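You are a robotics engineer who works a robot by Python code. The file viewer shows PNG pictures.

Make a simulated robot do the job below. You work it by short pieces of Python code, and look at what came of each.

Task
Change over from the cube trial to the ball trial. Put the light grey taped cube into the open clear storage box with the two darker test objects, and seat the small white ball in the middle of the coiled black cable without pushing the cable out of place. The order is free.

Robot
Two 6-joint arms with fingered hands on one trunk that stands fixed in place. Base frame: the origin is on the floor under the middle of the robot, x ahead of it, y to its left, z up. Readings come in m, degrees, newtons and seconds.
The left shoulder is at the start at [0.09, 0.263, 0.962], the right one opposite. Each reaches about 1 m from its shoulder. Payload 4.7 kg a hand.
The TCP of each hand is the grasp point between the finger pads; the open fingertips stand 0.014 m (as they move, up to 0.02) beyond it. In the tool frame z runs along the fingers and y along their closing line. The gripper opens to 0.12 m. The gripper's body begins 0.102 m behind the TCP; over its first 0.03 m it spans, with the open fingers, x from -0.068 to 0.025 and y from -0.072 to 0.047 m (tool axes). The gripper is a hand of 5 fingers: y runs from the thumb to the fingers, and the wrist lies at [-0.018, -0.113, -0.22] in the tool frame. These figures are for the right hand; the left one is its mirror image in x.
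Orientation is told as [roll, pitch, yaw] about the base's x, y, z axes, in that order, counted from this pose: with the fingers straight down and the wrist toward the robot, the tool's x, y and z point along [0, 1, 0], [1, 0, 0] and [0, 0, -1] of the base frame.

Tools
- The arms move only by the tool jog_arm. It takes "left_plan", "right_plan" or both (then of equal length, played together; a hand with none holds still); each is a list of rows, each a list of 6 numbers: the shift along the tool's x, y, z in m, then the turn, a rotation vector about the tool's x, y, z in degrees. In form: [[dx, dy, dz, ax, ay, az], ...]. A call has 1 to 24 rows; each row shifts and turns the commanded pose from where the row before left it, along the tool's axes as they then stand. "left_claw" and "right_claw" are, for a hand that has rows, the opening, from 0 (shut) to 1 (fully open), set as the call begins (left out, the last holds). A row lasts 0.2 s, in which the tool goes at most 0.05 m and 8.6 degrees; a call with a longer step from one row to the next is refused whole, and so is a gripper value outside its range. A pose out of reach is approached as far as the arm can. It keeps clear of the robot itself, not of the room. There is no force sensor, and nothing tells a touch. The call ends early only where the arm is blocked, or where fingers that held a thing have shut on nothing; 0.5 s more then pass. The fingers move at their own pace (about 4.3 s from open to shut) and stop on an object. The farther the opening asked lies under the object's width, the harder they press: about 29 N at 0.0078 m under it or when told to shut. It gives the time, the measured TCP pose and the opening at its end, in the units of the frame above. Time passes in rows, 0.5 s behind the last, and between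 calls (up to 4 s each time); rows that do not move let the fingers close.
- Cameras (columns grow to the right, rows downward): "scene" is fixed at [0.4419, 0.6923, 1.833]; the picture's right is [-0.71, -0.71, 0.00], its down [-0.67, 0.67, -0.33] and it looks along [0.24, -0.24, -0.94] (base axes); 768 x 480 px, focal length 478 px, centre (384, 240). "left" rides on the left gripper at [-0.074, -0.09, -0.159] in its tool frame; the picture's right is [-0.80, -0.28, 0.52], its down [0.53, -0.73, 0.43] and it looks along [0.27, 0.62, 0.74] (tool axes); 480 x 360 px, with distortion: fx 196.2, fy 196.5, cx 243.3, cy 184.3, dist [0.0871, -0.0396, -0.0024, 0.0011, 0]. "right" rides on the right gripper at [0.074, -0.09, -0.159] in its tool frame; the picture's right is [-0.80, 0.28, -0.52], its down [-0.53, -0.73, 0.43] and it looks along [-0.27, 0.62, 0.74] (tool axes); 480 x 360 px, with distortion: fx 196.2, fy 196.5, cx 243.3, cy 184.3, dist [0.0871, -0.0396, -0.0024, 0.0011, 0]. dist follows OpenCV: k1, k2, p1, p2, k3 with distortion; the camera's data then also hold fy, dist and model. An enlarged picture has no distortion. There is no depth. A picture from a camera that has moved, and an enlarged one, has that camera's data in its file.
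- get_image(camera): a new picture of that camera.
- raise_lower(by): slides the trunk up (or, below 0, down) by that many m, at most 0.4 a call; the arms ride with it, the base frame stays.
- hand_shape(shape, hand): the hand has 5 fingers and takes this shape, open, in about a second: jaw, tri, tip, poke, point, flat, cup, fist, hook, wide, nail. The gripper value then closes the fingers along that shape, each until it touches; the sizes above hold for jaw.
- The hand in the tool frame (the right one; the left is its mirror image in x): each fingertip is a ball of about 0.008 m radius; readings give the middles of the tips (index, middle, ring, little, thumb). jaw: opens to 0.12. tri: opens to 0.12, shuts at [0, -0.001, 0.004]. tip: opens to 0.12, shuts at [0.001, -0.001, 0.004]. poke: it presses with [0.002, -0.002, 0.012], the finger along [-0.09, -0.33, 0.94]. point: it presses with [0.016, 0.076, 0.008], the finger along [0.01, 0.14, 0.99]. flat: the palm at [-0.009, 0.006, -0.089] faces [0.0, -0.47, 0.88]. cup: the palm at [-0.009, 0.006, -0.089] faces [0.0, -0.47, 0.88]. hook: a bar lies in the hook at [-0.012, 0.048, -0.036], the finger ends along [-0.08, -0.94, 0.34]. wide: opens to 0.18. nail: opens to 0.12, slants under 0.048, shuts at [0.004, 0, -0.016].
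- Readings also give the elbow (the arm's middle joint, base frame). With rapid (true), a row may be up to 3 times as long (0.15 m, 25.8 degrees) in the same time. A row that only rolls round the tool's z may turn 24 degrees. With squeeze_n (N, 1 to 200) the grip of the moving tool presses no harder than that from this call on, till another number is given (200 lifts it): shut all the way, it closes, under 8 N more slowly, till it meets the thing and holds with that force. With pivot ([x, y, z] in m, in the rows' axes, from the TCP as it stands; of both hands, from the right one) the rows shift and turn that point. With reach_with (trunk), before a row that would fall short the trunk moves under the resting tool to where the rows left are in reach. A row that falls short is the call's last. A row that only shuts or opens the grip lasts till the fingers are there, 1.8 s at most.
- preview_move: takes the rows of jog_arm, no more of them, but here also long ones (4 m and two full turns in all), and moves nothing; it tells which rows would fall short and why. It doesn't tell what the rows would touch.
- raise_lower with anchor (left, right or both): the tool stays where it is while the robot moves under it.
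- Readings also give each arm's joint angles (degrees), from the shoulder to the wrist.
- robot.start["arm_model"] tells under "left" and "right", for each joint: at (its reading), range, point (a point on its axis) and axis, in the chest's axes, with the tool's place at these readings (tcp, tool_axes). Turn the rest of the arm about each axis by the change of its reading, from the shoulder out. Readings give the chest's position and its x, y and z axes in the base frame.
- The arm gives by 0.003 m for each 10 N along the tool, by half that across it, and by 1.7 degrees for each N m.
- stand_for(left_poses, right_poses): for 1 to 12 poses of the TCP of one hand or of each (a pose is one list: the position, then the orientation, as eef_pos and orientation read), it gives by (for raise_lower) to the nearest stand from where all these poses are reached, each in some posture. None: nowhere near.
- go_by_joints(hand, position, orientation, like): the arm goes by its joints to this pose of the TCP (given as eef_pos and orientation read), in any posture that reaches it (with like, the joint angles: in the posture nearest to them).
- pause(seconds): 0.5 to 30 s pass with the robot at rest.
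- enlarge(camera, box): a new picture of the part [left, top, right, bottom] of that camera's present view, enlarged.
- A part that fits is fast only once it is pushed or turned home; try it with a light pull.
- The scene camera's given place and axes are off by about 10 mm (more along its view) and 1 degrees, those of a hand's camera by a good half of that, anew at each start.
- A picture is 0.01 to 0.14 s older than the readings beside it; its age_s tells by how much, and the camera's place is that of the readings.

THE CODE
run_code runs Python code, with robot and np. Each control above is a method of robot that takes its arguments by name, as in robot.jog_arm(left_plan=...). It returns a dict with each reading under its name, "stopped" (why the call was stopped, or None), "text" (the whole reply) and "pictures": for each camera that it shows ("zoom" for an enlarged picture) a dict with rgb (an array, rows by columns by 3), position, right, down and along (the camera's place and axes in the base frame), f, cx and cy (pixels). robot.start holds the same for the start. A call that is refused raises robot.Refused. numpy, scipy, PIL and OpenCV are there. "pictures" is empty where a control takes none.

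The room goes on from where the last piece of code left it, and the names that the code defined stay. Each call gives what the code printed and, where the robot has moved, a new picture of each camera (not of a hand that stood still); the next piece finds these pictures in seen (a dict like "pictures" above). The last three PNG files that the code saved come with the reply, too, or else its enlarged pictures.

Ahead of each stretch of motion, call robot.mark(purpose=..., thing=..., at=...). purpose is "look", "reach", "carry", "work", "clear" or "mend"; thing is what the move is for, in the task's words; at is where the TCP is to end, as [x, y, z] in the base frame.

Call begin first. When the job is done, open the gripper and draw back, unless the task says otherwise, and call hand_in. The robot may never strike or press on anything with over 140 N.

Request:
begin()

```text
The code runs in /workdir/runs/start0.
time: 0.0
left_eef_pos: [0.2883, 0.4253, 1.1437]
left_orientation: [0.1, 0.1, 0.1]
left_finger_gap: 0.1196
left_shape: jaw
left_fingertips: [[-0.0073, 0.0683, 0.0032], [0.013, 0.0683, 0.0054], [0.0333, 0.0692, 0.0001], [0.0509, 0.0661, -0.0224], [0.0, -0.0693, 0.0033]]
left_joint angles: [63.5, 122.2, 0.0, 118.9, -52.9, 98.1, -138.2]
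left_elbow: [0.0033, 0.6332, 1.1612]
right_eef_pos: [0.6833, 0.1351, 1.171]
right_orientation: [-0.1, 0.2, 0.0]
right_finger_gap: 0.1194
right_shape: jaw
right_fingertips: [[0.0078, 0.0688, 0.0045], [-0.0124, 0.0677, 0.005], [-0.0329, 0.0691, 0.0003], [-0.0514, 0.0673, -0.0212], [0.0, -0.0687, 0.0029]]
right_joint angles: [118.4, -2.2, 0.0, 39.7, 10.7, -115.3, 34.6]
right_elbow: [0.4272, -0.0581, 1.1499]
trunk travel left (down, up): [-0.427, 0.513]
chest position: [0.0022, 0.0027, 0.9501]
chest axes: [[1.0, 0.0004, -0.003], [-0.0004, 1.0, -0.0028], [0.003, 0.0028, 1.0]]
at 0 s; pictures: scene, right, left
```

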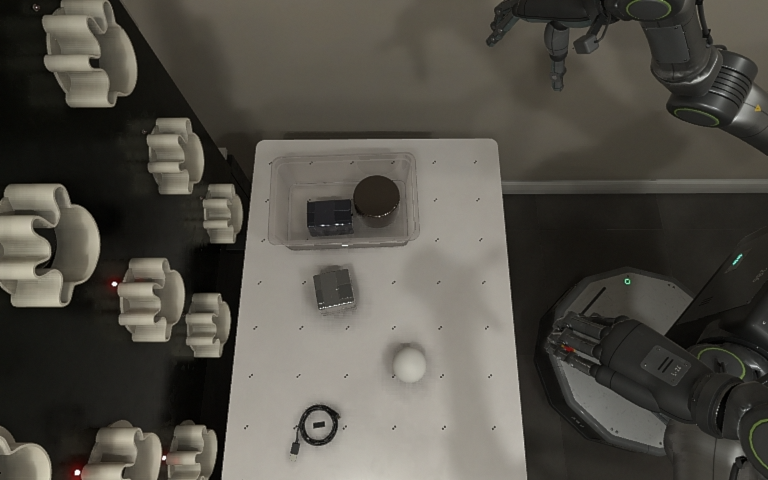

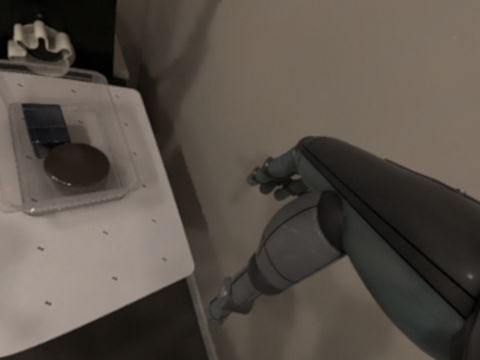

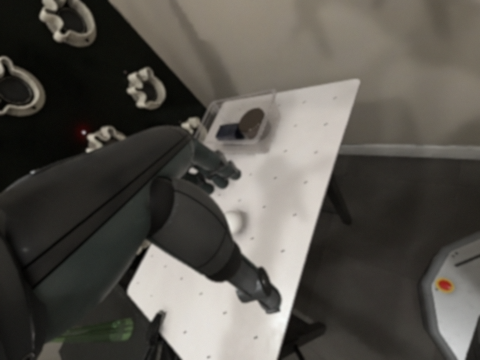

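```python
import json
from PIL import Image
s=robot.start
for k,v in s.items():
    if k not in('pictures','text'): print(k,v)
for c,p in s['pictures'].items():
    print(c,{k:v for k,v in p.items() if k!='rgb'})
Z={}
for n,b in dict(cube=[294,250,374,330],ball=[369,325,449,405],cable=[275,385,355,465]).items():
    r=robot.enlarge(camera='scene',box=b)
    p=r['pictures']['zoom'];Z[n]=p
    print(n,p['rgb'].shape,{k:v for k,v in p.items() if k!='rgb'})
    Image.fromarray(p['rgb']).save(n+'.png')
```

```text
stopped None
time 0.0
left_eef_pos [0.2883, 0.4253, 1.1437]
left_orientation [0.1, 0.1, 0.1]
left_finger_gap 0.1196
left_shape jaw
left_fingertips [[-0.0073, 0.0683, 0.0032], [0.013, 0.0683, 0.0054], [0.0333, 0.0692, 0.0001], [0.0509, 0.0661, -0.0224], [0.0, -0.0693, 0.0033]]
left_joint angles [63.5, 122.2, 0.0, 118.9, -52.9, 98.1, -138.2]
left_elbow [0.0033, 0.6332, 1.1612]
right_eef_pos [0.6833, 0.1351, 1.171]
right_orientation [-0.1, 0.2, 0.0]
right_finger_gap 0.1194
right_shape jaw
right_fingertips [[0.0078, 0.0688, 0.0045], [-0.0124, 0.0677, 0.005], [-0.0329, 0.0691, 0.0003], [-0.0514, 0.0673, -0.0212], [0.0, -0.0687, 0.0029]]
right_joint angles [118.4, -2.2, 0.0, 39.7, 10.7, -115.3, 34.6]
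right_elbow [0.4272, -0.0581, 1.1499]
trunk travel left (down, up) [-0.427, 0.513]
chest position [0.0022, 0.0027, 0.9501]
chest axes [[1.0, 0.0004, -0.003], [-0.0004, 1.0, -0.0028], [0.003, 0.0028, 1.0]]
arm_model {'left': {'at': [63.46, 122.24, 0.0, 118.91, -52.89, 98.13, -138.21], 'range': [[-66.0, 170.0], [-23.0, 147.0], [0.0, 0.0], [2.0, 144.0], [-164.0, 164.0], [-115.0, 115.0], [-172.0, 172.0]], 'point': [[0.0672, 0.1886, 0.0011], [0.0871, 0.2605, 0.0131], [0.0572, 0.3741, 0.0641], [0.0018, 0.6306, 0.2108], [0.0545, 0.5825, 0.2935], [0.1657, 0.4356, 0.4168], [0.199, 0.4359, 0.373]], 'axis': [[0.0009, -0.9545, -0.2982], [0.4442, -0.2668, 0.8553], [0.0, 0.0, 0.0], [0.8649, 0.3766, -0.3318], [-0.5018, 0.6624, -0.5563], [0.53, 0.7437, 0.4074], [-0.6057, -0.0041, 0.7956]], 'slides': [False, False, False, False, False, False, False], 'tcp': [0.2802, 0.4189, 0.197], 'tool_axes': [[-0.0003, 1.0, 0.005], [1.0, 0.0003, 0.0049], [0.0049, 0.005, -1.0]]}, 'right': {'at': [118.36, -2.19, 0.0, 39.71, 10.68, -115.34, 34.6], 'range': [[-66.0, 170.0], [-23.0, 147.0], [0.0, 0.0], [2.0, 144.0], [-164.0, 164.0], [-115.0, 115.0], [-172.0, 172.0]], 'point': [[0.0672, -0.1939, 0.0], [0.0867, -0.2598, 0.0313], [0.1929, -0.2024, 0.0741], [0.4253, -0.06, 0.201], [0.4891, -0.004, 0.2698], [0.5628, 0.109, 0.4457], [0.5961, 0.1092, 0.4019]], 'axis': [[-0.0009, -0.9562, 0.2929], [0.4775, -0.2577, -0.84], [0.0, 0.0, 0.0], [0.2907, -0.8558, 0.4278], [0.3327, 0.5096, 0.7934], [0.452, -0.8246, 0.3401], [0.6056, 0.0037, -0.7957]], 'slides': [False, False, False, False, False, False, False], 'tcp': [0.6773, 0.1279, 0.226], 'tool_axes': [[-0.0001, 1.0, 0.0046], [1.0, 0.0001, 0.0048], [0.0048, 0.0046, -1.0]]}}
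scene {'position': array([0.4419, 0.6923, 1.833 ]), 'right': array([-0.7063, -0.7079,  0.    ]), 'down': array([-0.6673,  0.6657, -0.3339]), 'along': array([ 0.2364, -0.2359, -0.9426]), 'f': 478.1, 'cx': 384.0, 'cy': 240.0, 'age_s': 0.093}
right {'position': array([0.596 , 0.2089, 1.3289]), 'right': array([ 0.2786, -0.8039,  0.5254]), 'down': array([-0.7335, -0.5313, -0.4239]), 'along': array([ 0.6199, -0.2673, -0.7377]), 'f': 196.2, 'cx': 243.3, 'cy': 184.3, 'fy': 196.5, 'dist': array([ 0.0871, -0.0396, -0.0024,  0.0011,  0.    ]), 'model': 'radial', 'age_s': 0.028}
left {'position': array([0.1967, 0.3523, 1.3   ]), 'right': array([-0.2797, -0.8042, -0.5245]), 'down': array([-0.7332,  0.5316, -0.424 ]), 'along': array([ 0.6198,  0.2661, -0.7383]), 'f': 196.2, 'cx': 243.3, 'cy': 184.3, 'fy': 196.5, 'dist': array([ 0.0871, -0.0396, -0.0024,  0.0011,  0.    ]), 'model': 'radial', 'age_s': 0.023}
cube (480, 768, 3) {'position': array([0.4419, 0.6923, 1.833 ]), 'right': array([-0.7063, -0.7079,  0.    ]), 'down': array([-0.6673,  0.6657, -0.3339]), 'along': array([ 0.2364, -0.2359, -0.9426]), 'f': 2868.7, 'cx': 684.0, 'cy': -60.0, 'age_s': 0.093}
ball (480, 768, 3) {'position': array([0.4419, 0.6923, 1.833 ]), 'right': array([-0.7063, -0.7079,  0.    ]), 'down': array([-0.6673,  0.6657, -0.3339]), 'along': array([ 0.2364, -0.2359, -0.9426]), 'f': 2868.7, 'cx': 234.0, 'cy': -510.0, 'age_s': 0.093}
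cable (480, 768, 3) {'position': array([0.4419, 0.6923, 1.833 ]), 'right': array([-0.7063, -0.7079,  0.    ]), 'down': array([-0.6673,  0.6657, -0.3339]), 'along': array([ 0.2364, -0.2359, -0.9426]), 'f': 2868.7, 'cx': 798.0, 'cy': -870.0, 'age_s': 0.093}
at 0 s; pictures: cube.png, ball.png, cable.png
```

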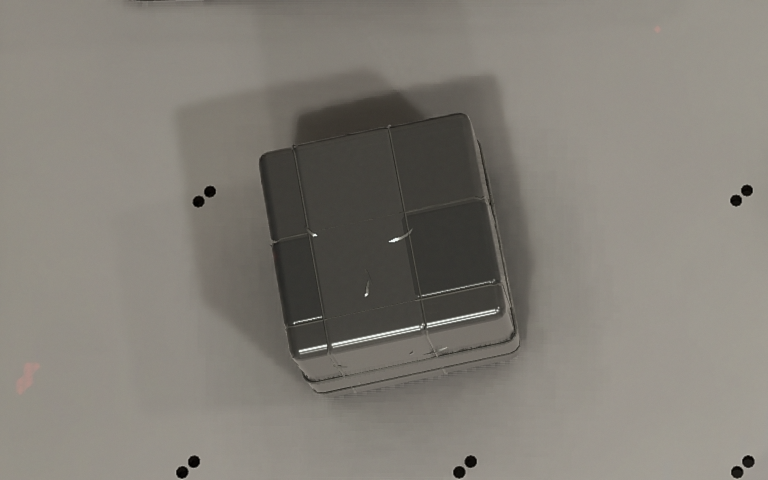

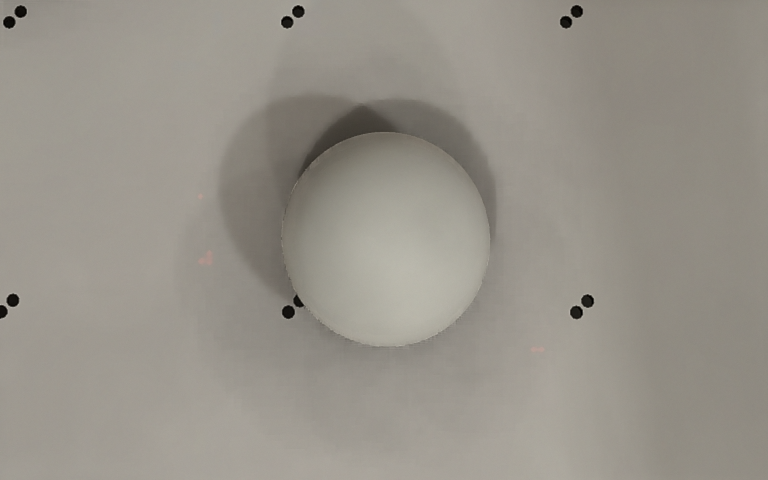

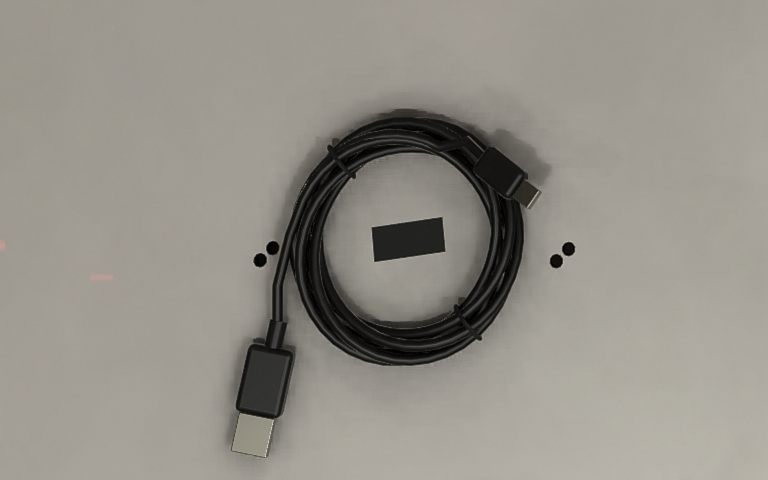

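```python
for n,c,b in [('box','scene',[255,135,435,260]),('lz','left',[170,70,370,320]),('rz','right',[0,40,220,330])]:
    r=robot.enlarge(camera=c,box=b)
    p=r['pictures']['zoom'];Z[n]=p
    print(n,p['rgb'].shape,{k:v for k,v in p.items() if k!='rgb'})
    Image.fromarray(p['rgb']).save(n+'.png')
```

```text
box (480, 768, 3) {'position': array([0.4419, 0.6923, 1.833 ]), 'right': array([-0.7063, -0.7079,  0.    ]), 'down': array([-0.6673,  0.6657, -0.3339]), 'along': array([ 0.2364, -0.2359, -0.9426]), 'f': 1835.9, 'cx': 533.8, 'cy': 403.2, 'age_s': 0.093}
lz (358, 480, 3) {'position': array([0.1967, 0.3523, 1.3   ]), 'right': array([-0.2797, -0.8042, -0.5245]), 'down': array([-0.7332,  0.5316, -0.424 ]), 'along': array([ 0.6198,  0.2661, -0.7383]), 'f': 289.7, 'cx': 202.6, 'cy': 163.7, 'age_s': 0.023}
rz (358, 480, 3) {'position': array([0.596 , 0.2089, 1.3289]), 'right': array([ 0.2786, -0.8039,  0.5254]), 'down': array([-0.7335, -0.5313, -0.4239]), 'along': array([ 0.6199, -0.2673, -0.7377]), 'f': 245.0, 'cx': 385.0, 'cy': 175.9, 'age_s': 0.028}
at 0 s; pictures: box.png, lz.png, rz.png
```

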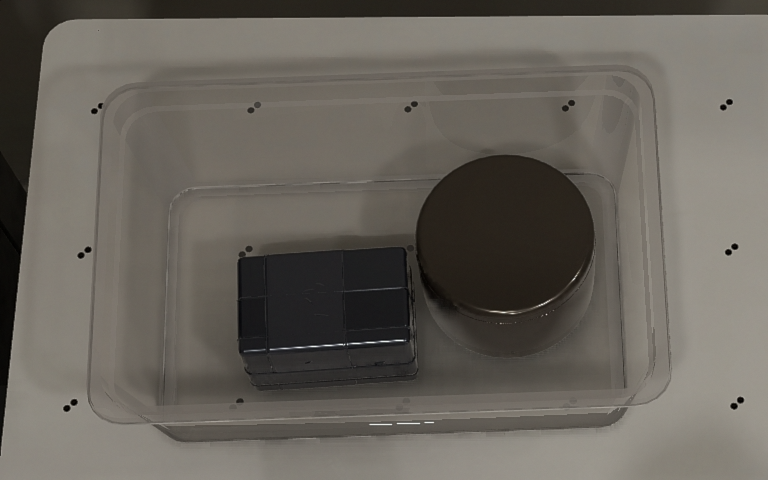

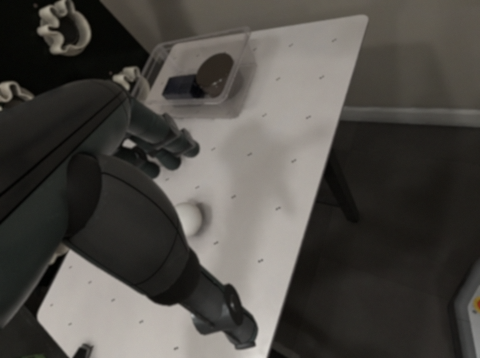

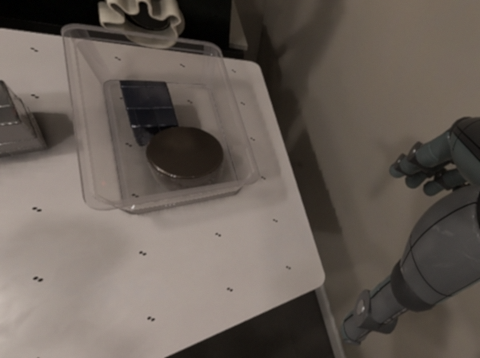

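```python
import cv2
def ray(p,u,v):
    if 'dist' in p and p.get('dist') is not None:
        K=np.array([[p['f'],0,p['cx']],[0,p['fy'],p['cy']],[0,0,1.]])
        x,y=cv2.undistortPoints(np.array([[[u,v]]],float),K,np.array(p['dist']))[0,0]
    else:
        x=(u-p['cx'])/p['f'];y=(v-p['cy'])/p['f']
    d=np.array(p['along'])+x*np.array(p['right'])+y*np.array(p['down'])
    return np.array(p['position']),d/np.linalg.norm(d)
def onz(p,u,v,z):
    o,d=ray(p,u,v);return o+d*(z-o[2])/d[2]
def tri(*rs):
    A=np.zeros((3,3));b=np.zeros(3)
    for o,d in rs:
        M=np.eye(3)-np.outer(d,d);A+=M;b+=M@o
    x=np.linalg.solve(A,b)
    return x,[round(float(np.linalg.norm(np.cross(x-o,d))),4) for o,d in rs]
def proj(p,X):
    X=np.array(X,float)-p['position']
    c=np.array([X@p['right'],X@p['down'],X@p['along']])
    if p.get('dist') is not None:
        K=np.array([[p['f'],0,p['cx']],[0,p['fy'],p['cy']],[0,0,1.]])
        return cv2.projectPoints(c[None],np.zeros(3),np.zeros(3),K,np.array(p['dist']))[0][0,0]
    return np.array([p['cx']+p['f']*c[0]/c[2],p['cy']+p['f']*c[1]/c[2]])
np.set_printoptions(precision=4,suppress=True)
P0=robot.start['pictures']
print(tri(ray(P0['scene'],497,140),ray(Z['lz'],367,16),ray(Z['rz'],324,283)))
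for n,c,b in [('lz2','left',[240,70,370,200]),('rz2','right',[0,170,220,335]),('sz2','scene',[340,125,540,290])]:
    r=robot.enlarge(camera=c,box=b)
    p=r['pictures']['zoom'];Z[n]=p
    im=Image.fromarray(p['rgb']);im.resize((im.width*2,im.height*2),Image.LANCZOS).save(n+'.png')
```

```text
(array([0.6974, 0.0657, 0.8123]), [0.0134, 0.0106, 0.0114])
at 0 s; pictures: lz2.png, rz2.png, sz2.png
```

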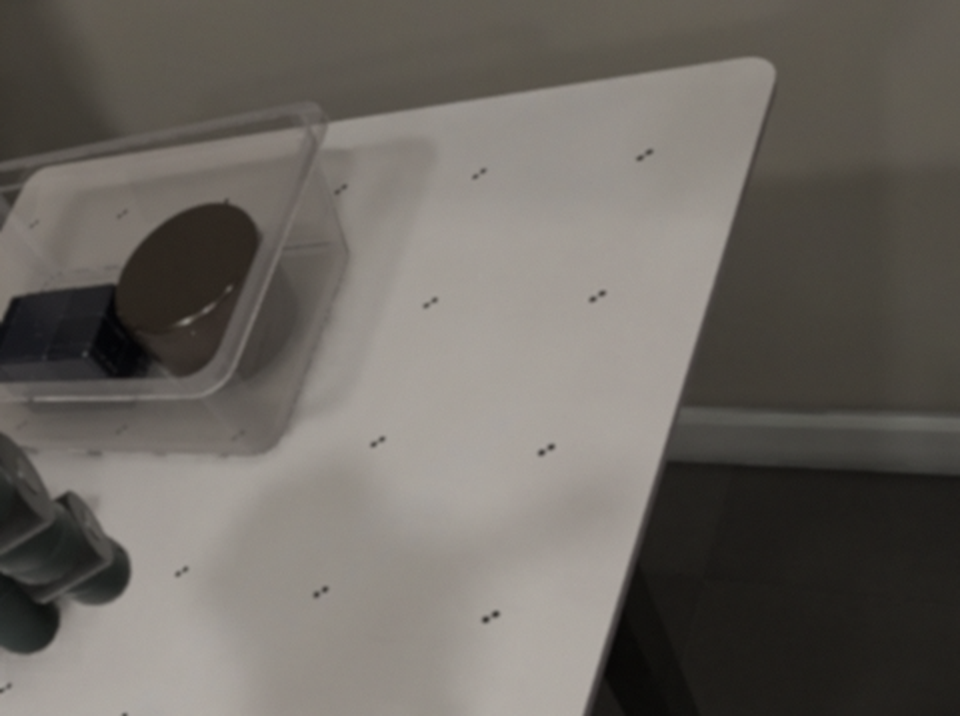

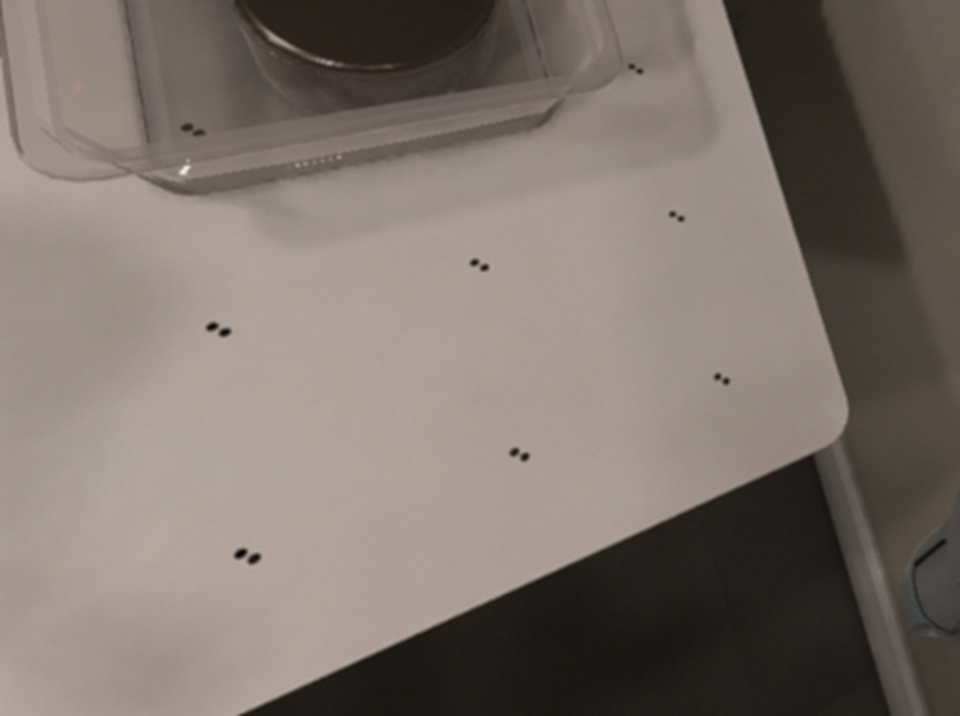

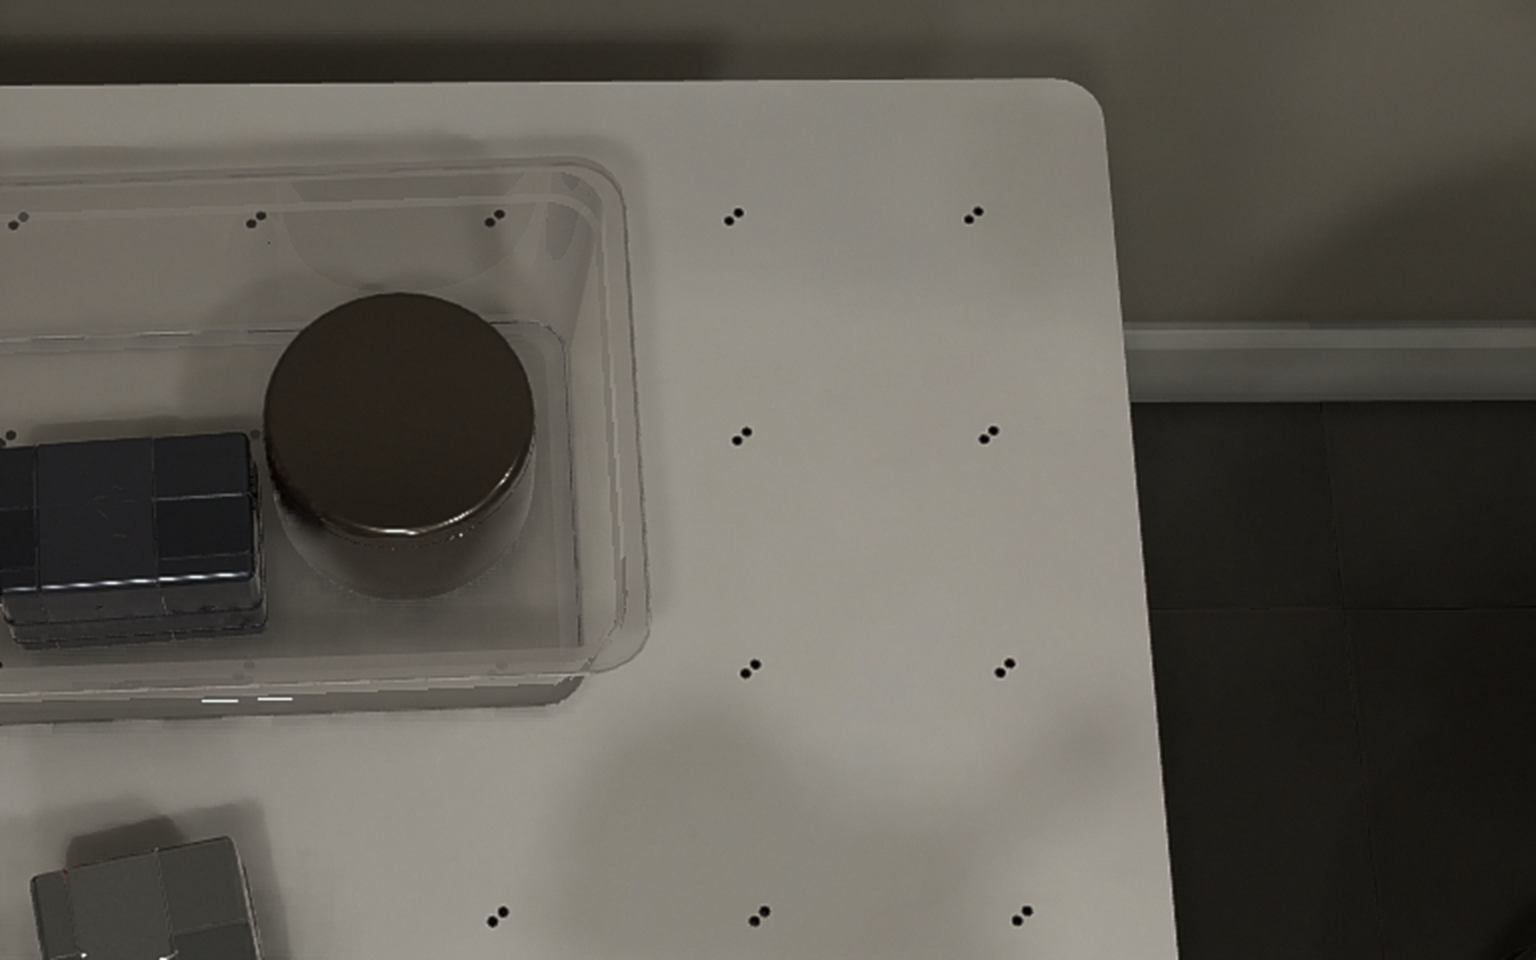

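```python
from scipy.optimize import least_squares
from scipy.spatial.transform import Rotation as Rot
obs=[] # cam key, picture, (i,j), (u,v)
def add(cam,p,d,sc=1):
    for k,(u,v) in d.items(): obs.append((cam,p,k,(u/sc,v/sc)))
add('left',Z['lz2'],{(0,0):(644.5,155),(1,0):(479,174),(2,0):(341,189),(0,1):(597.5,296.5),(1,1):(430.5,302.5),(0,2):(546.5,450),(1,2):(378,441.5),(0,3):(490.5,617),(1,3):(321,592),(2,3):(181.5,571.5),(4,0):(122,214),(5,0):(34,223)},2)
add('right',Z['rz2'],{(0,0):(722,379),(1,0):(677,216),(2,0):(636,69),(0,1):(519.5,454.5),(1,1):(479.5,265),(0,2):(247.5,556),(1,2):(218.5,329.5),(2,2):(193,130)},2)
add('scene',Z['sz2'],{(0,0):(973.5,215.5),(1,0):(733.5,217),(2,0):(495,218.5),(3,0):(256,220),(4,0):(18.5,221),(0,1):(988.5,435),(1,1):(742,436),(0,2):(1005,668),(1,2):(750.5,669),(0,3):(1022,915.5),(1,3):(759.5,916.5),(2,3):(498,917)},2)
add('scene',Z['ball'],{(3,4):(15,17),(2,4):(292.5,17),(1,4):(571.5,17),(3,5):(7,306),(1,5):(582,306.5)})
add('scene',Z['cable'],{(4,6):(266.5,254),(3,6):(562.5,255)})
add('scene',Z['cube'],{(4,3):(204,196.5),(4,4):(188,467)})
add('left',Z['lz'],{(0,4):(278.5,208.5),(0,5):(260.5,260.5),(1,4):(233.5,197)})
add('right',Z['rz'],{(0,3):(38,279),(1,3):(36.5,209.5)})
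def corr(p,e):
    # e: 3 translation (camera axes), 3 rotation (camera axes, rad)
    R=np.array([p['right'],p['down'],p['along']]).T
    U,_,Vt=np.linalg.svd(R);R=U@Vt
    q=dict(p);q['position']=p['position']+R@e[:3]
    R2=R@Rot.from_rotvec(e[3:]).as_matrix()
    q['right'],q['down'],q['along']=R2.T
    return q
ci={'scene':0,'left':1,'right':2}
def grid(g,i,j):
    a=g[3]
    return np.array([g[0],g[1],g[2]])+i*g[4]*np.array([np.cos(a),np.sin(a),0])+j*g[5]*np.array([-np.sin(a),np.cos(a),0])
fixed=[]
def res(x):
    g=x[:6];E=x[6:].reshape(3,6);r=[]
    for cam,p,(i,j),uv in obs:
        q=corr(p,E[ci[cam]]);r+=list((proj(q,grid(g,i,j))-uv)/ (p['f']*(0.0006 if cam=='scene' else 0.002)))
    for cam,p,X,uv,sg in fixed:
        q=corr(p,E[ci[cam]]);r+=list((proj(q,X)-uv)/sg)
    r+=list(E[0]/np.array([.007,.007,.012,.012,.012,.012]))
    for k in(1,2): r+=list(E[k]/np.array([.004,.004,.006,.007,.007,.007]))
    return np.array(r)
x0=np.r_[0.7,0.13,0.8,np.pi/4,0.1,0.1,np.zeros(18)]
def fit():
    global sol,G,E
    sol=least_squares(res,x0);G=sol.x[:6];E=sol.x[6:].reshape(3,6)
    cov=np.linalg.inv(sol.jac.T@sol.jac)
    print(G,np.sqrt(np.diag(cov))[:6]);print(E);print(sol.cost,len(sol.fun),np.abs(sol.fun).max())
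fit();print(np.round(sol.fun,1))
```

```text
[0.7311 0.1191 0.7575 0.7242 0.1022 0.1039] [0.0057 0.0046 0.0084 0.0045 0.0013 0.0013]
[[-0.0344 -0.0146  0.0213  0.0163 -0.0036  0.0624]
 [-0.0081  0.001   0.019   0.0245  0.0267  0.0428]
 [ 0.0073  0.0194 -0.0227  0.0917  0.0333 -0.1003]]
10014.05188360382 110 70.28929700019911
[ -0.9  -0.4   0.3  -0.8   0.8  -0.6  -1.   -0.    0.1  -0.   -1.1   0.2
   0.1   0.3  -0.9   0.4   0.3   0.4   1.4   0.4   1.9  -1.    2.2  -0.7
 -24.8   1.3  -5.8   3.8  11.7   8.3 -23.6 -21.4   0.2 -17.5 -21.1 -52.2
   9.7 -45.5  36.2 -34.7  -1.5  -0.6  -0.2  -0.4   0.9  -0.2   2.8   0.
   4.4   0.6  -1.4  -1.   -0.6  -0.8  -1.5  -1.1  -0.7  -1.1  -1.4  -0.5
  -0.8  -0.9  -0.1  -0.9   0.4  -0.3  -0.3  -0.2  -1.1  -0.1  -0.3   0.9
  -1.1   1.6  -0.5   2.4  -1.    2.8   2.5  -0.8   1.6  -0.4  -1.8   0.4
  -0.6   0.4   0.5   0.2 -12.2  70.3  29.3  58.   -4.9  -2.1   1.8   1.4
  -0.3   5.2  -2.    0.2   3.2   3.5   3.8   6.1   1.8   4.8  -3.8  13.1
   4.8 -14.3]
at 0 s; pictures: none, as the robot has not moved
```

```python
obs=obs[:-2]
add('right',Z['rz'],{(1,3):(38,279),(2,3):(36.5,209.5),(4,3):(34,96),(5,3):(34,49)})
fit();print(np.round(sol.fun,1))
for n,c,b in [('lz3','left',[185,75,295,160]),('rz3','right',[0,50,160,225])]:
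    r=robot.enlarge(camera=c,box=b)
    p=r['pictures']['zoom'];Z[n]=p
    im=Image.fromarray(p['rgb']);im.resize((im.width*2,im.height*2),Image.LANCZOS).save(n+'.png')
```

```text
[0.7107 0.1393 0.7891 0.7849 0.1001 0.1005] [0.0053 0.0041 0.008  0.0044 0.0012 0.0012]
[[-0.0039 -0.0083  0.0106  0.0017 -0.0152  0.0049]
 [ 0.0017  0.0017 -0.005  -0.0013  0.0043 -0.0046]
 [-0.0017 -0.0013 -0.0015  0.0003 -0.0009  0.0022]]
5.611732682709622 114 1.2702422223047856
[-0.1 -0.1  0.1 -0.3 -0.1 -0.  -0.1 -0.1 -0.   0.1 -0.1 -0.1 -0.   0.1
  0.2 -0.   0.1  0.   0.3  0.1  0.  -0.2  0.   0.2 -0.1 -0.1 -0.2  0.1
 -0.2 -0.3  0.1 -0.1 -0.  -0.1  0.   0.1 -0.1 -0.1 -0.2 -0.  -0.1  0.1
  0.1  0.1 -0.2  0.   0.2 -0.1  0.1  0.2  0.   0.1 -0.1  0.1 -0.1 -0.
 -0.  -0.1  0.   0.1  0.1 -0.2 -0.  -0.2 -0.  -0.1  0.2 -0.2 -0.  -0.3
 -0.  -0.   0.1  0.1 -0.2  0.3 -0.1  0.2  0.1 -0.1  0.  -0.1 -0.7  0.1
  0.4  0.5  0.2 -0.2 -0.2  0.6  0.2 -0.2  1.1 -0.3 -0.7  0.2 -0.6 -1.2
  0.9  0.1 -1.3  0.4  0.4  0.4 -0.8 -0.2  0.6 -0.7 -0.4 -0.3 -0.2  0.
 -0.1  0.3]
at 0 s; pictures: lz3.png, rz3.png
```

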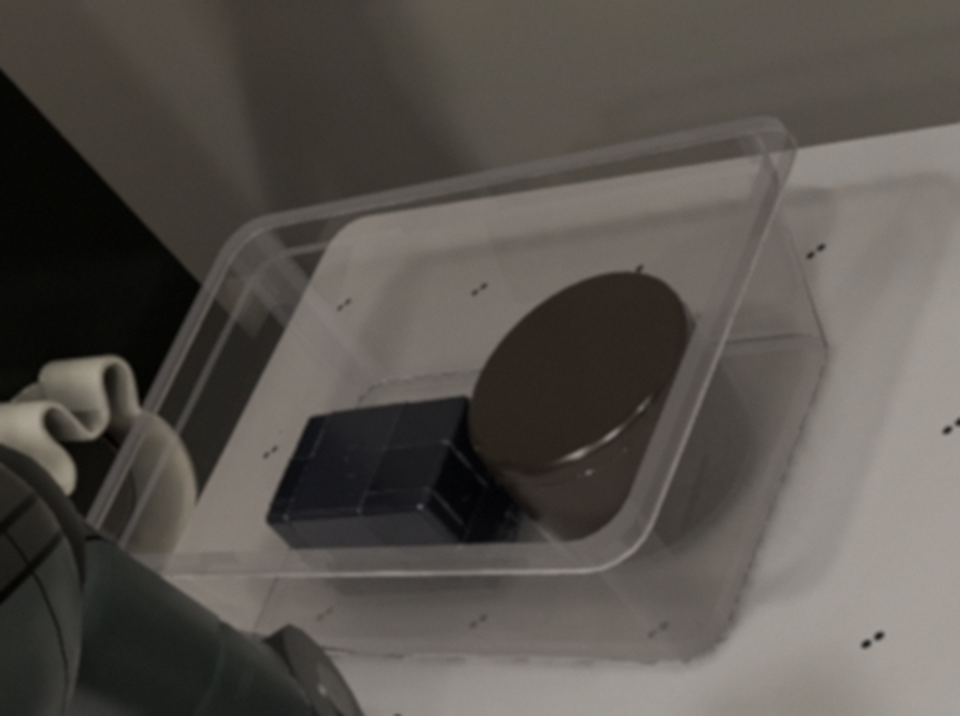

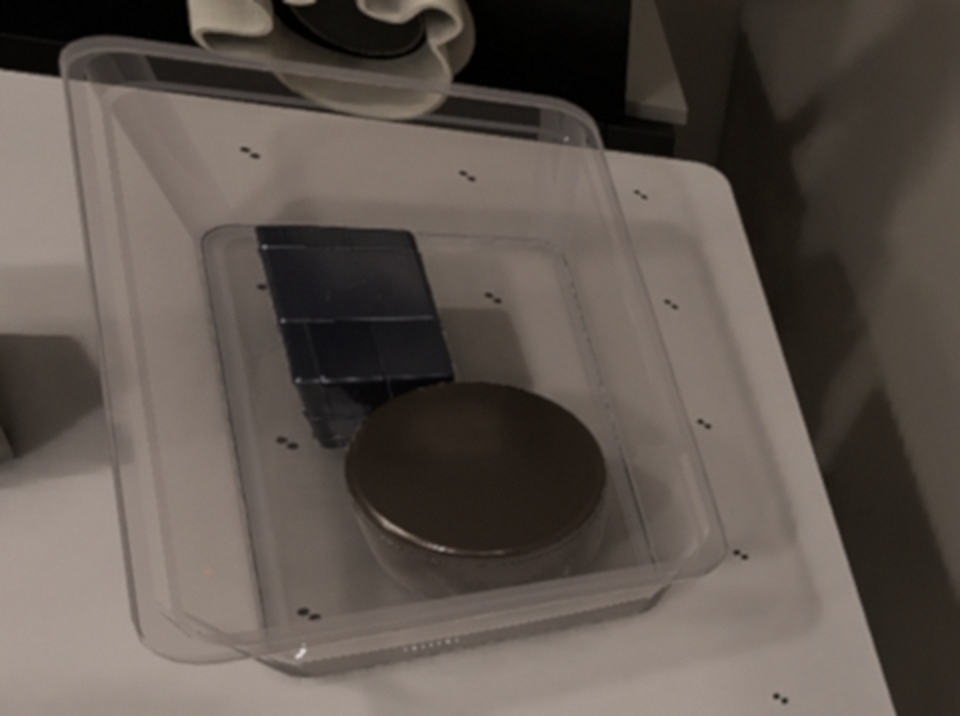

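```python
def C(n,cam): return corr(Z[n],E[ci[cam]])
A=np.array([1,1,0])/2**.5;B=np.array([-1,1,0])/2**.5
def T(X):
    d=np.array(X)-G[:3];return np.array([d@A,d@B,d[2]])
def W(a,b,h): return G[:3]+a*A+b*B+np.array([0,0,h])
zt=G[2]
sb,l3,r3=C('box','scene'),C('lz3','left'),C('rz3','right')
def t3(name,s=None,l=None,r=None):
    rs=[]
    if s: rs.append(ray(sb,*s))
    if l: rs.append(ray(l3,l[0]/2,l[1]/2))
    if r: rs.append(ray(r3,r[0]/2,r[1]/2))
    x,e=tri(*rs);print(name,T(x),e)
t3('blue far-wall',(238,257),(311,416),(413,231))
t3('blue far-front',(239,352),(268,519),(257,227))
t3('blue near-front',(410,340),(428,508),(295,381))
t3('blue near-wall',(406,247),(468,397),(453,377))
t3('cyl top',(505,233),(580,370),(476,468))
t3('rim near-wall',(648,73),(790,124),(724,568))
t3('rim near-front',(662,396),(632,560),(150,652))
t3('rim far-wall',(109,91),(240,225),(588,108))
t3('rim far-front',(95,416),None,(68,45))
for n,uv in dict(fw=(172,193),nw=(613,177),nf=(620,423),ff=(170,438)).items(): print('floor',n,T(onz(sb,*uv,zt+.002)))
for n,uv in dict(fw=(560,245),ff=(207,230),nf=(285,674),nw=(655,607)).items(): print('floor r',n,T(onz(r3,uv[0]/2,uv[1]/2,zt+.002)))
sc=C('cube','scene')
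for h in (0.06,0.07,0.08):
    pts=[T(onz(sc,*uv,zt+h)) for uv in [(258,153),(469,111),(508,318),(292,362)]]
    print(h,pts,[np.linalg.norm(pts[i]-pts[i-1]) for i in range(4)])
print('bottom',[T(onz(sc,*uv,zt)) for uv in [(314,395),(522,351),(482,145)]])
sbl=C('ball','scene')
o,d=ray(sbl,386,239);o,d1=ray(sbl,282,239);o,d2=ray(sbl,490,239)
ang=np.arccos(d1@d2)/2
t=(zt-o[2])/(d[2]-np.sin(ang));print('ball',o+t*d,T(o+t*d),t*np.sin(ang))
scb=C('cable','scene')
for uv in [(408,239),(324,240),(489,238),(408,152),(405,326),(292,240),(524,238),(405,112),(400,365)]: print(uv,T(onz(scb,*uv,zt+.005)),onz(scb,*uv,zt+.005))
```

```text
blue far-wall [0.3925 0.1332 0.0652] [0.0002, 0.0004, 0.0004]
blue far-front [0.3879 0.1924 0.0652] [0.0008, 0.0007, 0.001]
blue near-front [0.2917 0.1863 0.0664] [0.0006, 0.0017, 0.0019]
blue near-wall [0.2952 0.1283 0.0667] [0.0004, 0.0006, 0.0003]
cyl top [0.2361 0.1235 0.0721] [0.0021, 0.0025, 0.0026]
rim near-wall [0.154  0.0336 0.099 ] [0.0007, 0.0013, 0.0019]
rim near-front [0.1507 0.2307 0.0945] [0.0004, 0.003, 0.0032]
rim far-wall [0.4672 0.041  0.0994] [0.0017, 0.0006, 0.0011]
rim far-front [0.4588 0.242  0.0968] [0.0007, 0.0007]
floor fw [0.4487 0.0606 0.002 ]
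floor nw [0.1727 0.0513 0.002 ]
floor nf [0.1706 0.214  0.002 ]
floor ff [0.4389 0.2224 0.002 ]
floor r fw [0.4452 0.058  0.002 ]
floor r ff [0.4382 0.2209 0.002 ]
floor r nf [0.1705 0.2113 0.002 ]
floor r nw [0.1734 0.0543 0.002 ]
0.06 [array([0.3713, 0.3011, 0.06  ]), array([0.2971, 0.2859, 0.06  ]), array([0.2816, 0.3603, 0.06  ]), array([0.3557, 0.3755, 0.06  ])] [np.float64(0.07605366239293525), np.float64(0.07571161962621509), np.float64(0.07600225844922173), np.float64(0.07563898700799883)]
0.07 [array([0.3696, 0.3039, 0.07  ]), array([0.2961, 0.2888, 0.07  ]), array([0.2808, 0.3625, 0.07  ]), array([0.3541, 0.3775, 0.07  ])] [np.float64(0.07527493078879573), np.float64(0.07493639027961352), np.float64(0.07522405318233247), np.float64(0.07486450136411339)]
0.08 [array([0.3678, 0.3066, 0.08  ]), array([0.2952, 0.2917, 0.08  ]), array([0.28  , 0.3646, 0.08  ]), array([0.3526, 0.3795, 0.08  ])] [np.float64(0.074496199184656), np.float64(0.07416116093301185), np.float64(0.0744458479154432), np.float64(0.07409001572022787)]
bottom [array([ 0.3564,  0.3757, -0.    ]), array([ 0.2809,  0.3597, -0.    ]), array([ 0.2975,  0.2817, -0.    ])]
ball [0.4893 0.6004 0.8243] [0.1694 0.4826 0.0352] 0.03516958717882259
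(408, 239) [0.3524 0.5976 0.005 ] [0.5373 0.8111 0.7941]
(324, 240) [0.3807 0.598  0.005 ] [0.5571 0.8314 0.7941]
(489, 238) [0.3251 0.5973 0.005 ] [0.5183 0.7915 0.7941]
(408, 152) [0.3537 0.5701 0.005 ] [0.5577 0.7925 0.7941]
(405, 326) [0.3521 0.6247 0.005 ] [0.518  0.83   0.7941]
(292, 240) [0.3915 0.598  0.005 ] [0.5647 0.839  0.7941]
(524, 238) [0.3134 0.5973 0.005 ] [0.51   0.7832 0.7941]
(405, 112) [0.3554 0.5572 0.005 ] [0.568  0.7846 0.7941]
(400, 365) [0.3532 0.6366 0.005 ] [0.5103 0.8392 0.7941]
at 0 s; pictures: none, as the robot has not moved
```

```python
for n,c,b in [('b1','scene',[260,145,388,225]),('b2','scene',[260,180,388,260]),('rz4','right',[0,85,110,170])]:
    r=robot.enlarge(camera=c,box=b)
    p=r['pictures']['zoom'];Z[n]=p
    a=p['rgb'].astype(float);a=np.clip((a-20)*1.9,0,255).astype(np.uint8)
    im=Image.fromarray(a);im.resize((im.width*2,im.height*2),Image.LANCZOS).save(n+'.png')
```

```text
at 0 s; pictures: b1.png, b2.png, rz4.png
```

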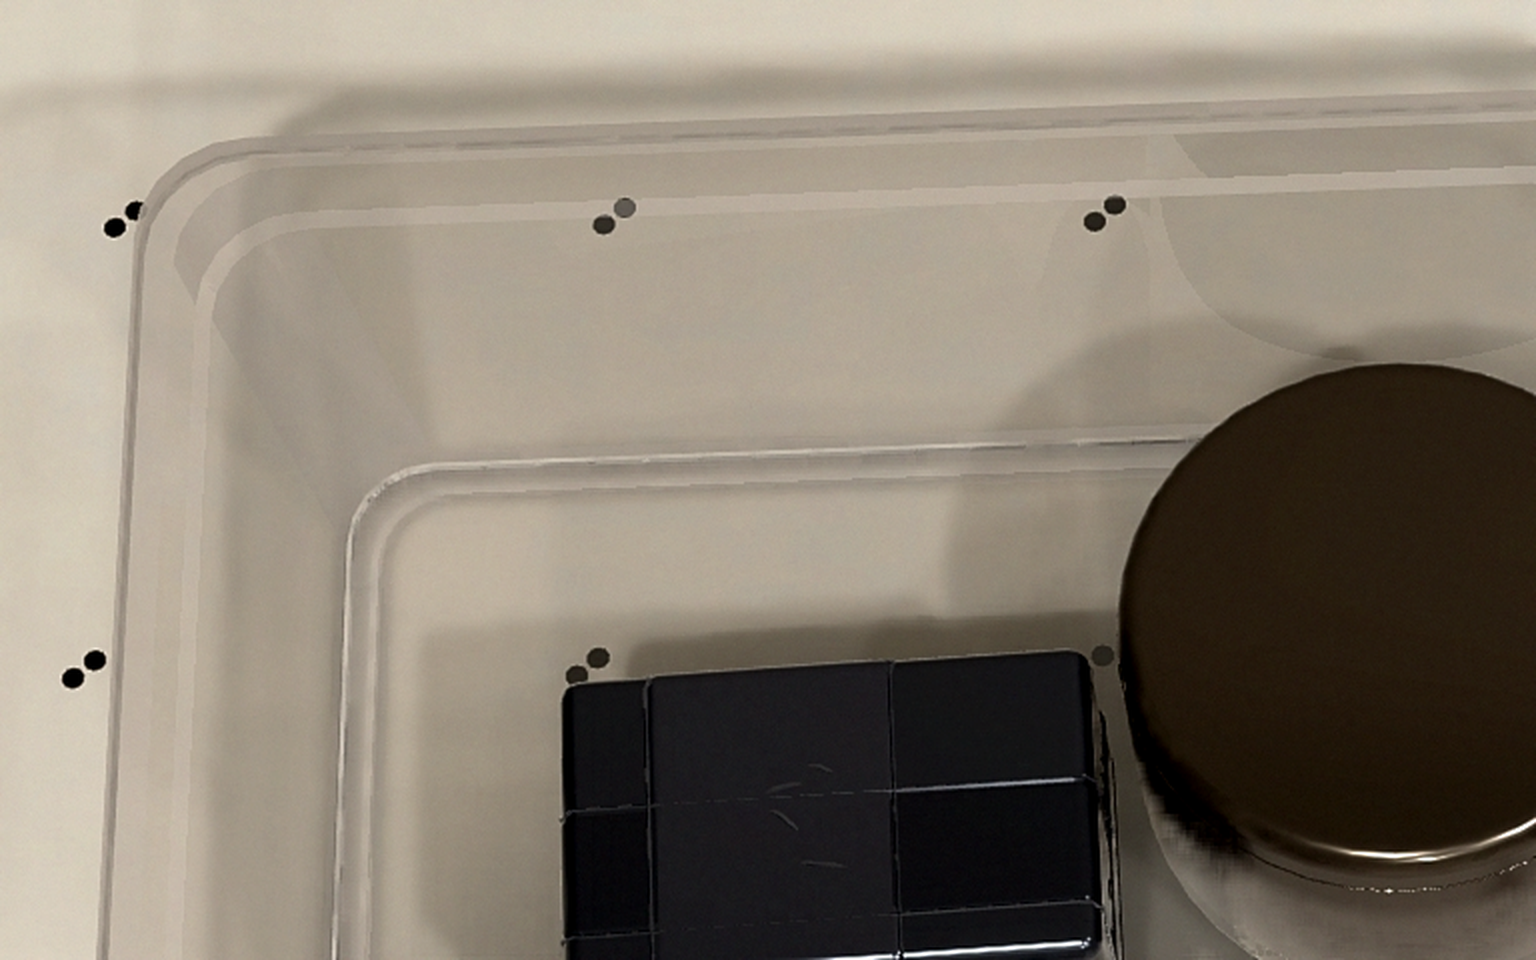

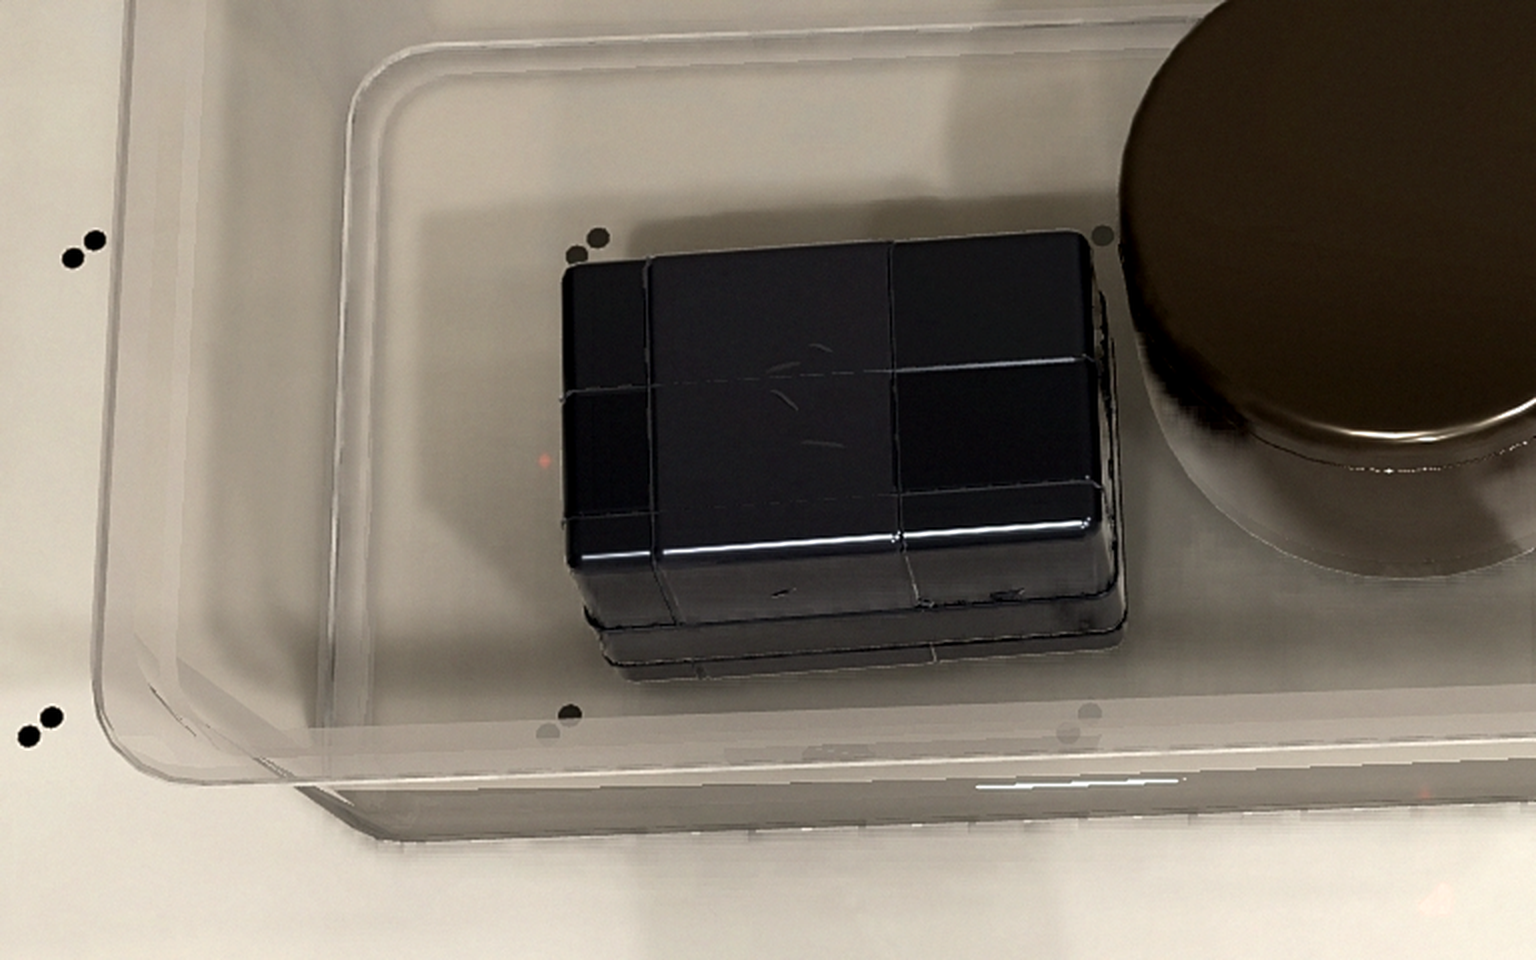

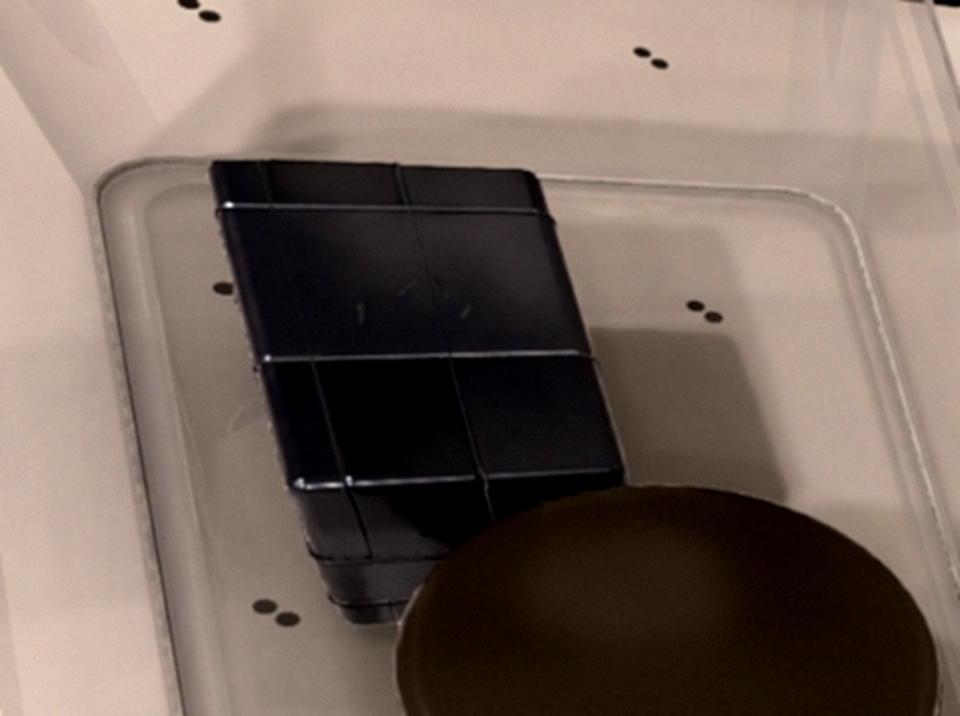

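```python
b1,b2,r4=C('b1','scene'),C('b2','scene'),C('rz4','right')
def pt(p,u,v,h,sc=2): return T(onz(p,u/sc,v/sc,zt+h))
for n,p,uv,h in [('wall floor edge',b1,(600,460),.004),('wall floor edge',b1,(1100,441),.004),('wall floor inner',b1,(600,490),.003),('wall floor inner',b1,(1100,471),.003),
 ('far floor edge',b1,(345,600),.004),('far floor edge',b1,(335,900),.004),('step',b1,(700,215),.082),('rim in',b1,(700,152),.1),('rim out',b1,(700,121),.1),('rim in',b1,(1200,134),.1),
 ('rim far in',b1,(165,500),.1),('rim far out',b1,(122,500),.1),('rim front in',b2,(700,714),.1),('rim front out',b2,(700,764),.1),('front floor out',b2,(700,832),.003),
 ('blue',b2,(562,263),.066),('blue',b2,(1090,230),.066),('blue',b2,(1103,532),.066),('blue',b2,(564,570),.066),('blue bot',b2,(618,685),.003),('blue bot',b2,(1127,647),.003),
 ('cyl',b1,(1120,630),.072),('cyl',b1,(1400,362),.072),('cyl',b1,(1400,868),.072)]:
    print(n,pt(p,*uv,h))
for s_,r_ in [((650,257),(548,213)),((891,241),(591,354)),((897,538),(264,359)),((654,556),(225,207)),((895,370),(449,355))]:
    x,e=tri(ray(b2,s_[0]/2,s_[1]/2),ray(r4,r_[0]/2,r_[1]/2));print(T(x),e)
Image.fromarray(Z['rz']['rgb'][60:170,0:110]).resize((880,880),Image.LANCZOS).save('a.png')
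a=Z['cube']['rgb'][80:420,220:560].astype(float);a=np.clip((a-20)*1.9,0,255).astype(np.uint8)
Image.fromarray(a).resize((1020,1020),Image.LANCZOS).save('b.png')
```

```text
wall floor edge [0.3998 0.0568 0.004 ]
wall floor edge [0.2998 0.0532 0.004 ]
wall floor inner [0.3997 0.063  0.003 ]
wall floor inner [0.2997 0.0594 0.003 ]
far floor edge [0.4489 0.0873 0.004 ]
far floor edge [0.4465 0.1514 0.004 ]
step [0.369  0.0446 0.082 ]
rim in [0.3665 0.0414 0.1   ]
rim out [0.3668 0.0349 0.1   ]
rim in [0.274  0.0383 0.1   ]
rim far in [0.4603 0.112  0.1   ]
rim far out [0.4682 0.112  0.1   ]
rim front in [0.3573 0.2345 0.1   ]
rim front out [0.3569 0.2437 0.1   ]
front floor out [0.3719 0.2236 0.003 ]
blue [0.3927 0.1334 0.066 ]
blue [0.2949 0.1273 0.066 ]
blue [0.291  0.1874 0.066 ]
blue [0.3889 0.1944 0.066 ]
blue bot [0.3892 0.1938 0.003 ]
blue bot [0.2914 0.1864 0.003 ]
cyl [0.2889 0.126  0.072 ]
cyl [0.2376 0.0711 0.072 ]
cyl [0.2369 0.1737 0.072 ]
[0.3763 0.1327 0.0674] [0.0002, 0.0002]
[0.3318 0.1295 0.0669] [0.0002, 0.0002]
[0.3284 0.1888 0.0669] [0.0, 0.0]
[0.3726 0.192  0.0669] [0.0001, 0.0001]
[0.3297 0.1563 0.0682] [0.0001, 0.0001]
at 0 s; pictures: a.png, b.png
```

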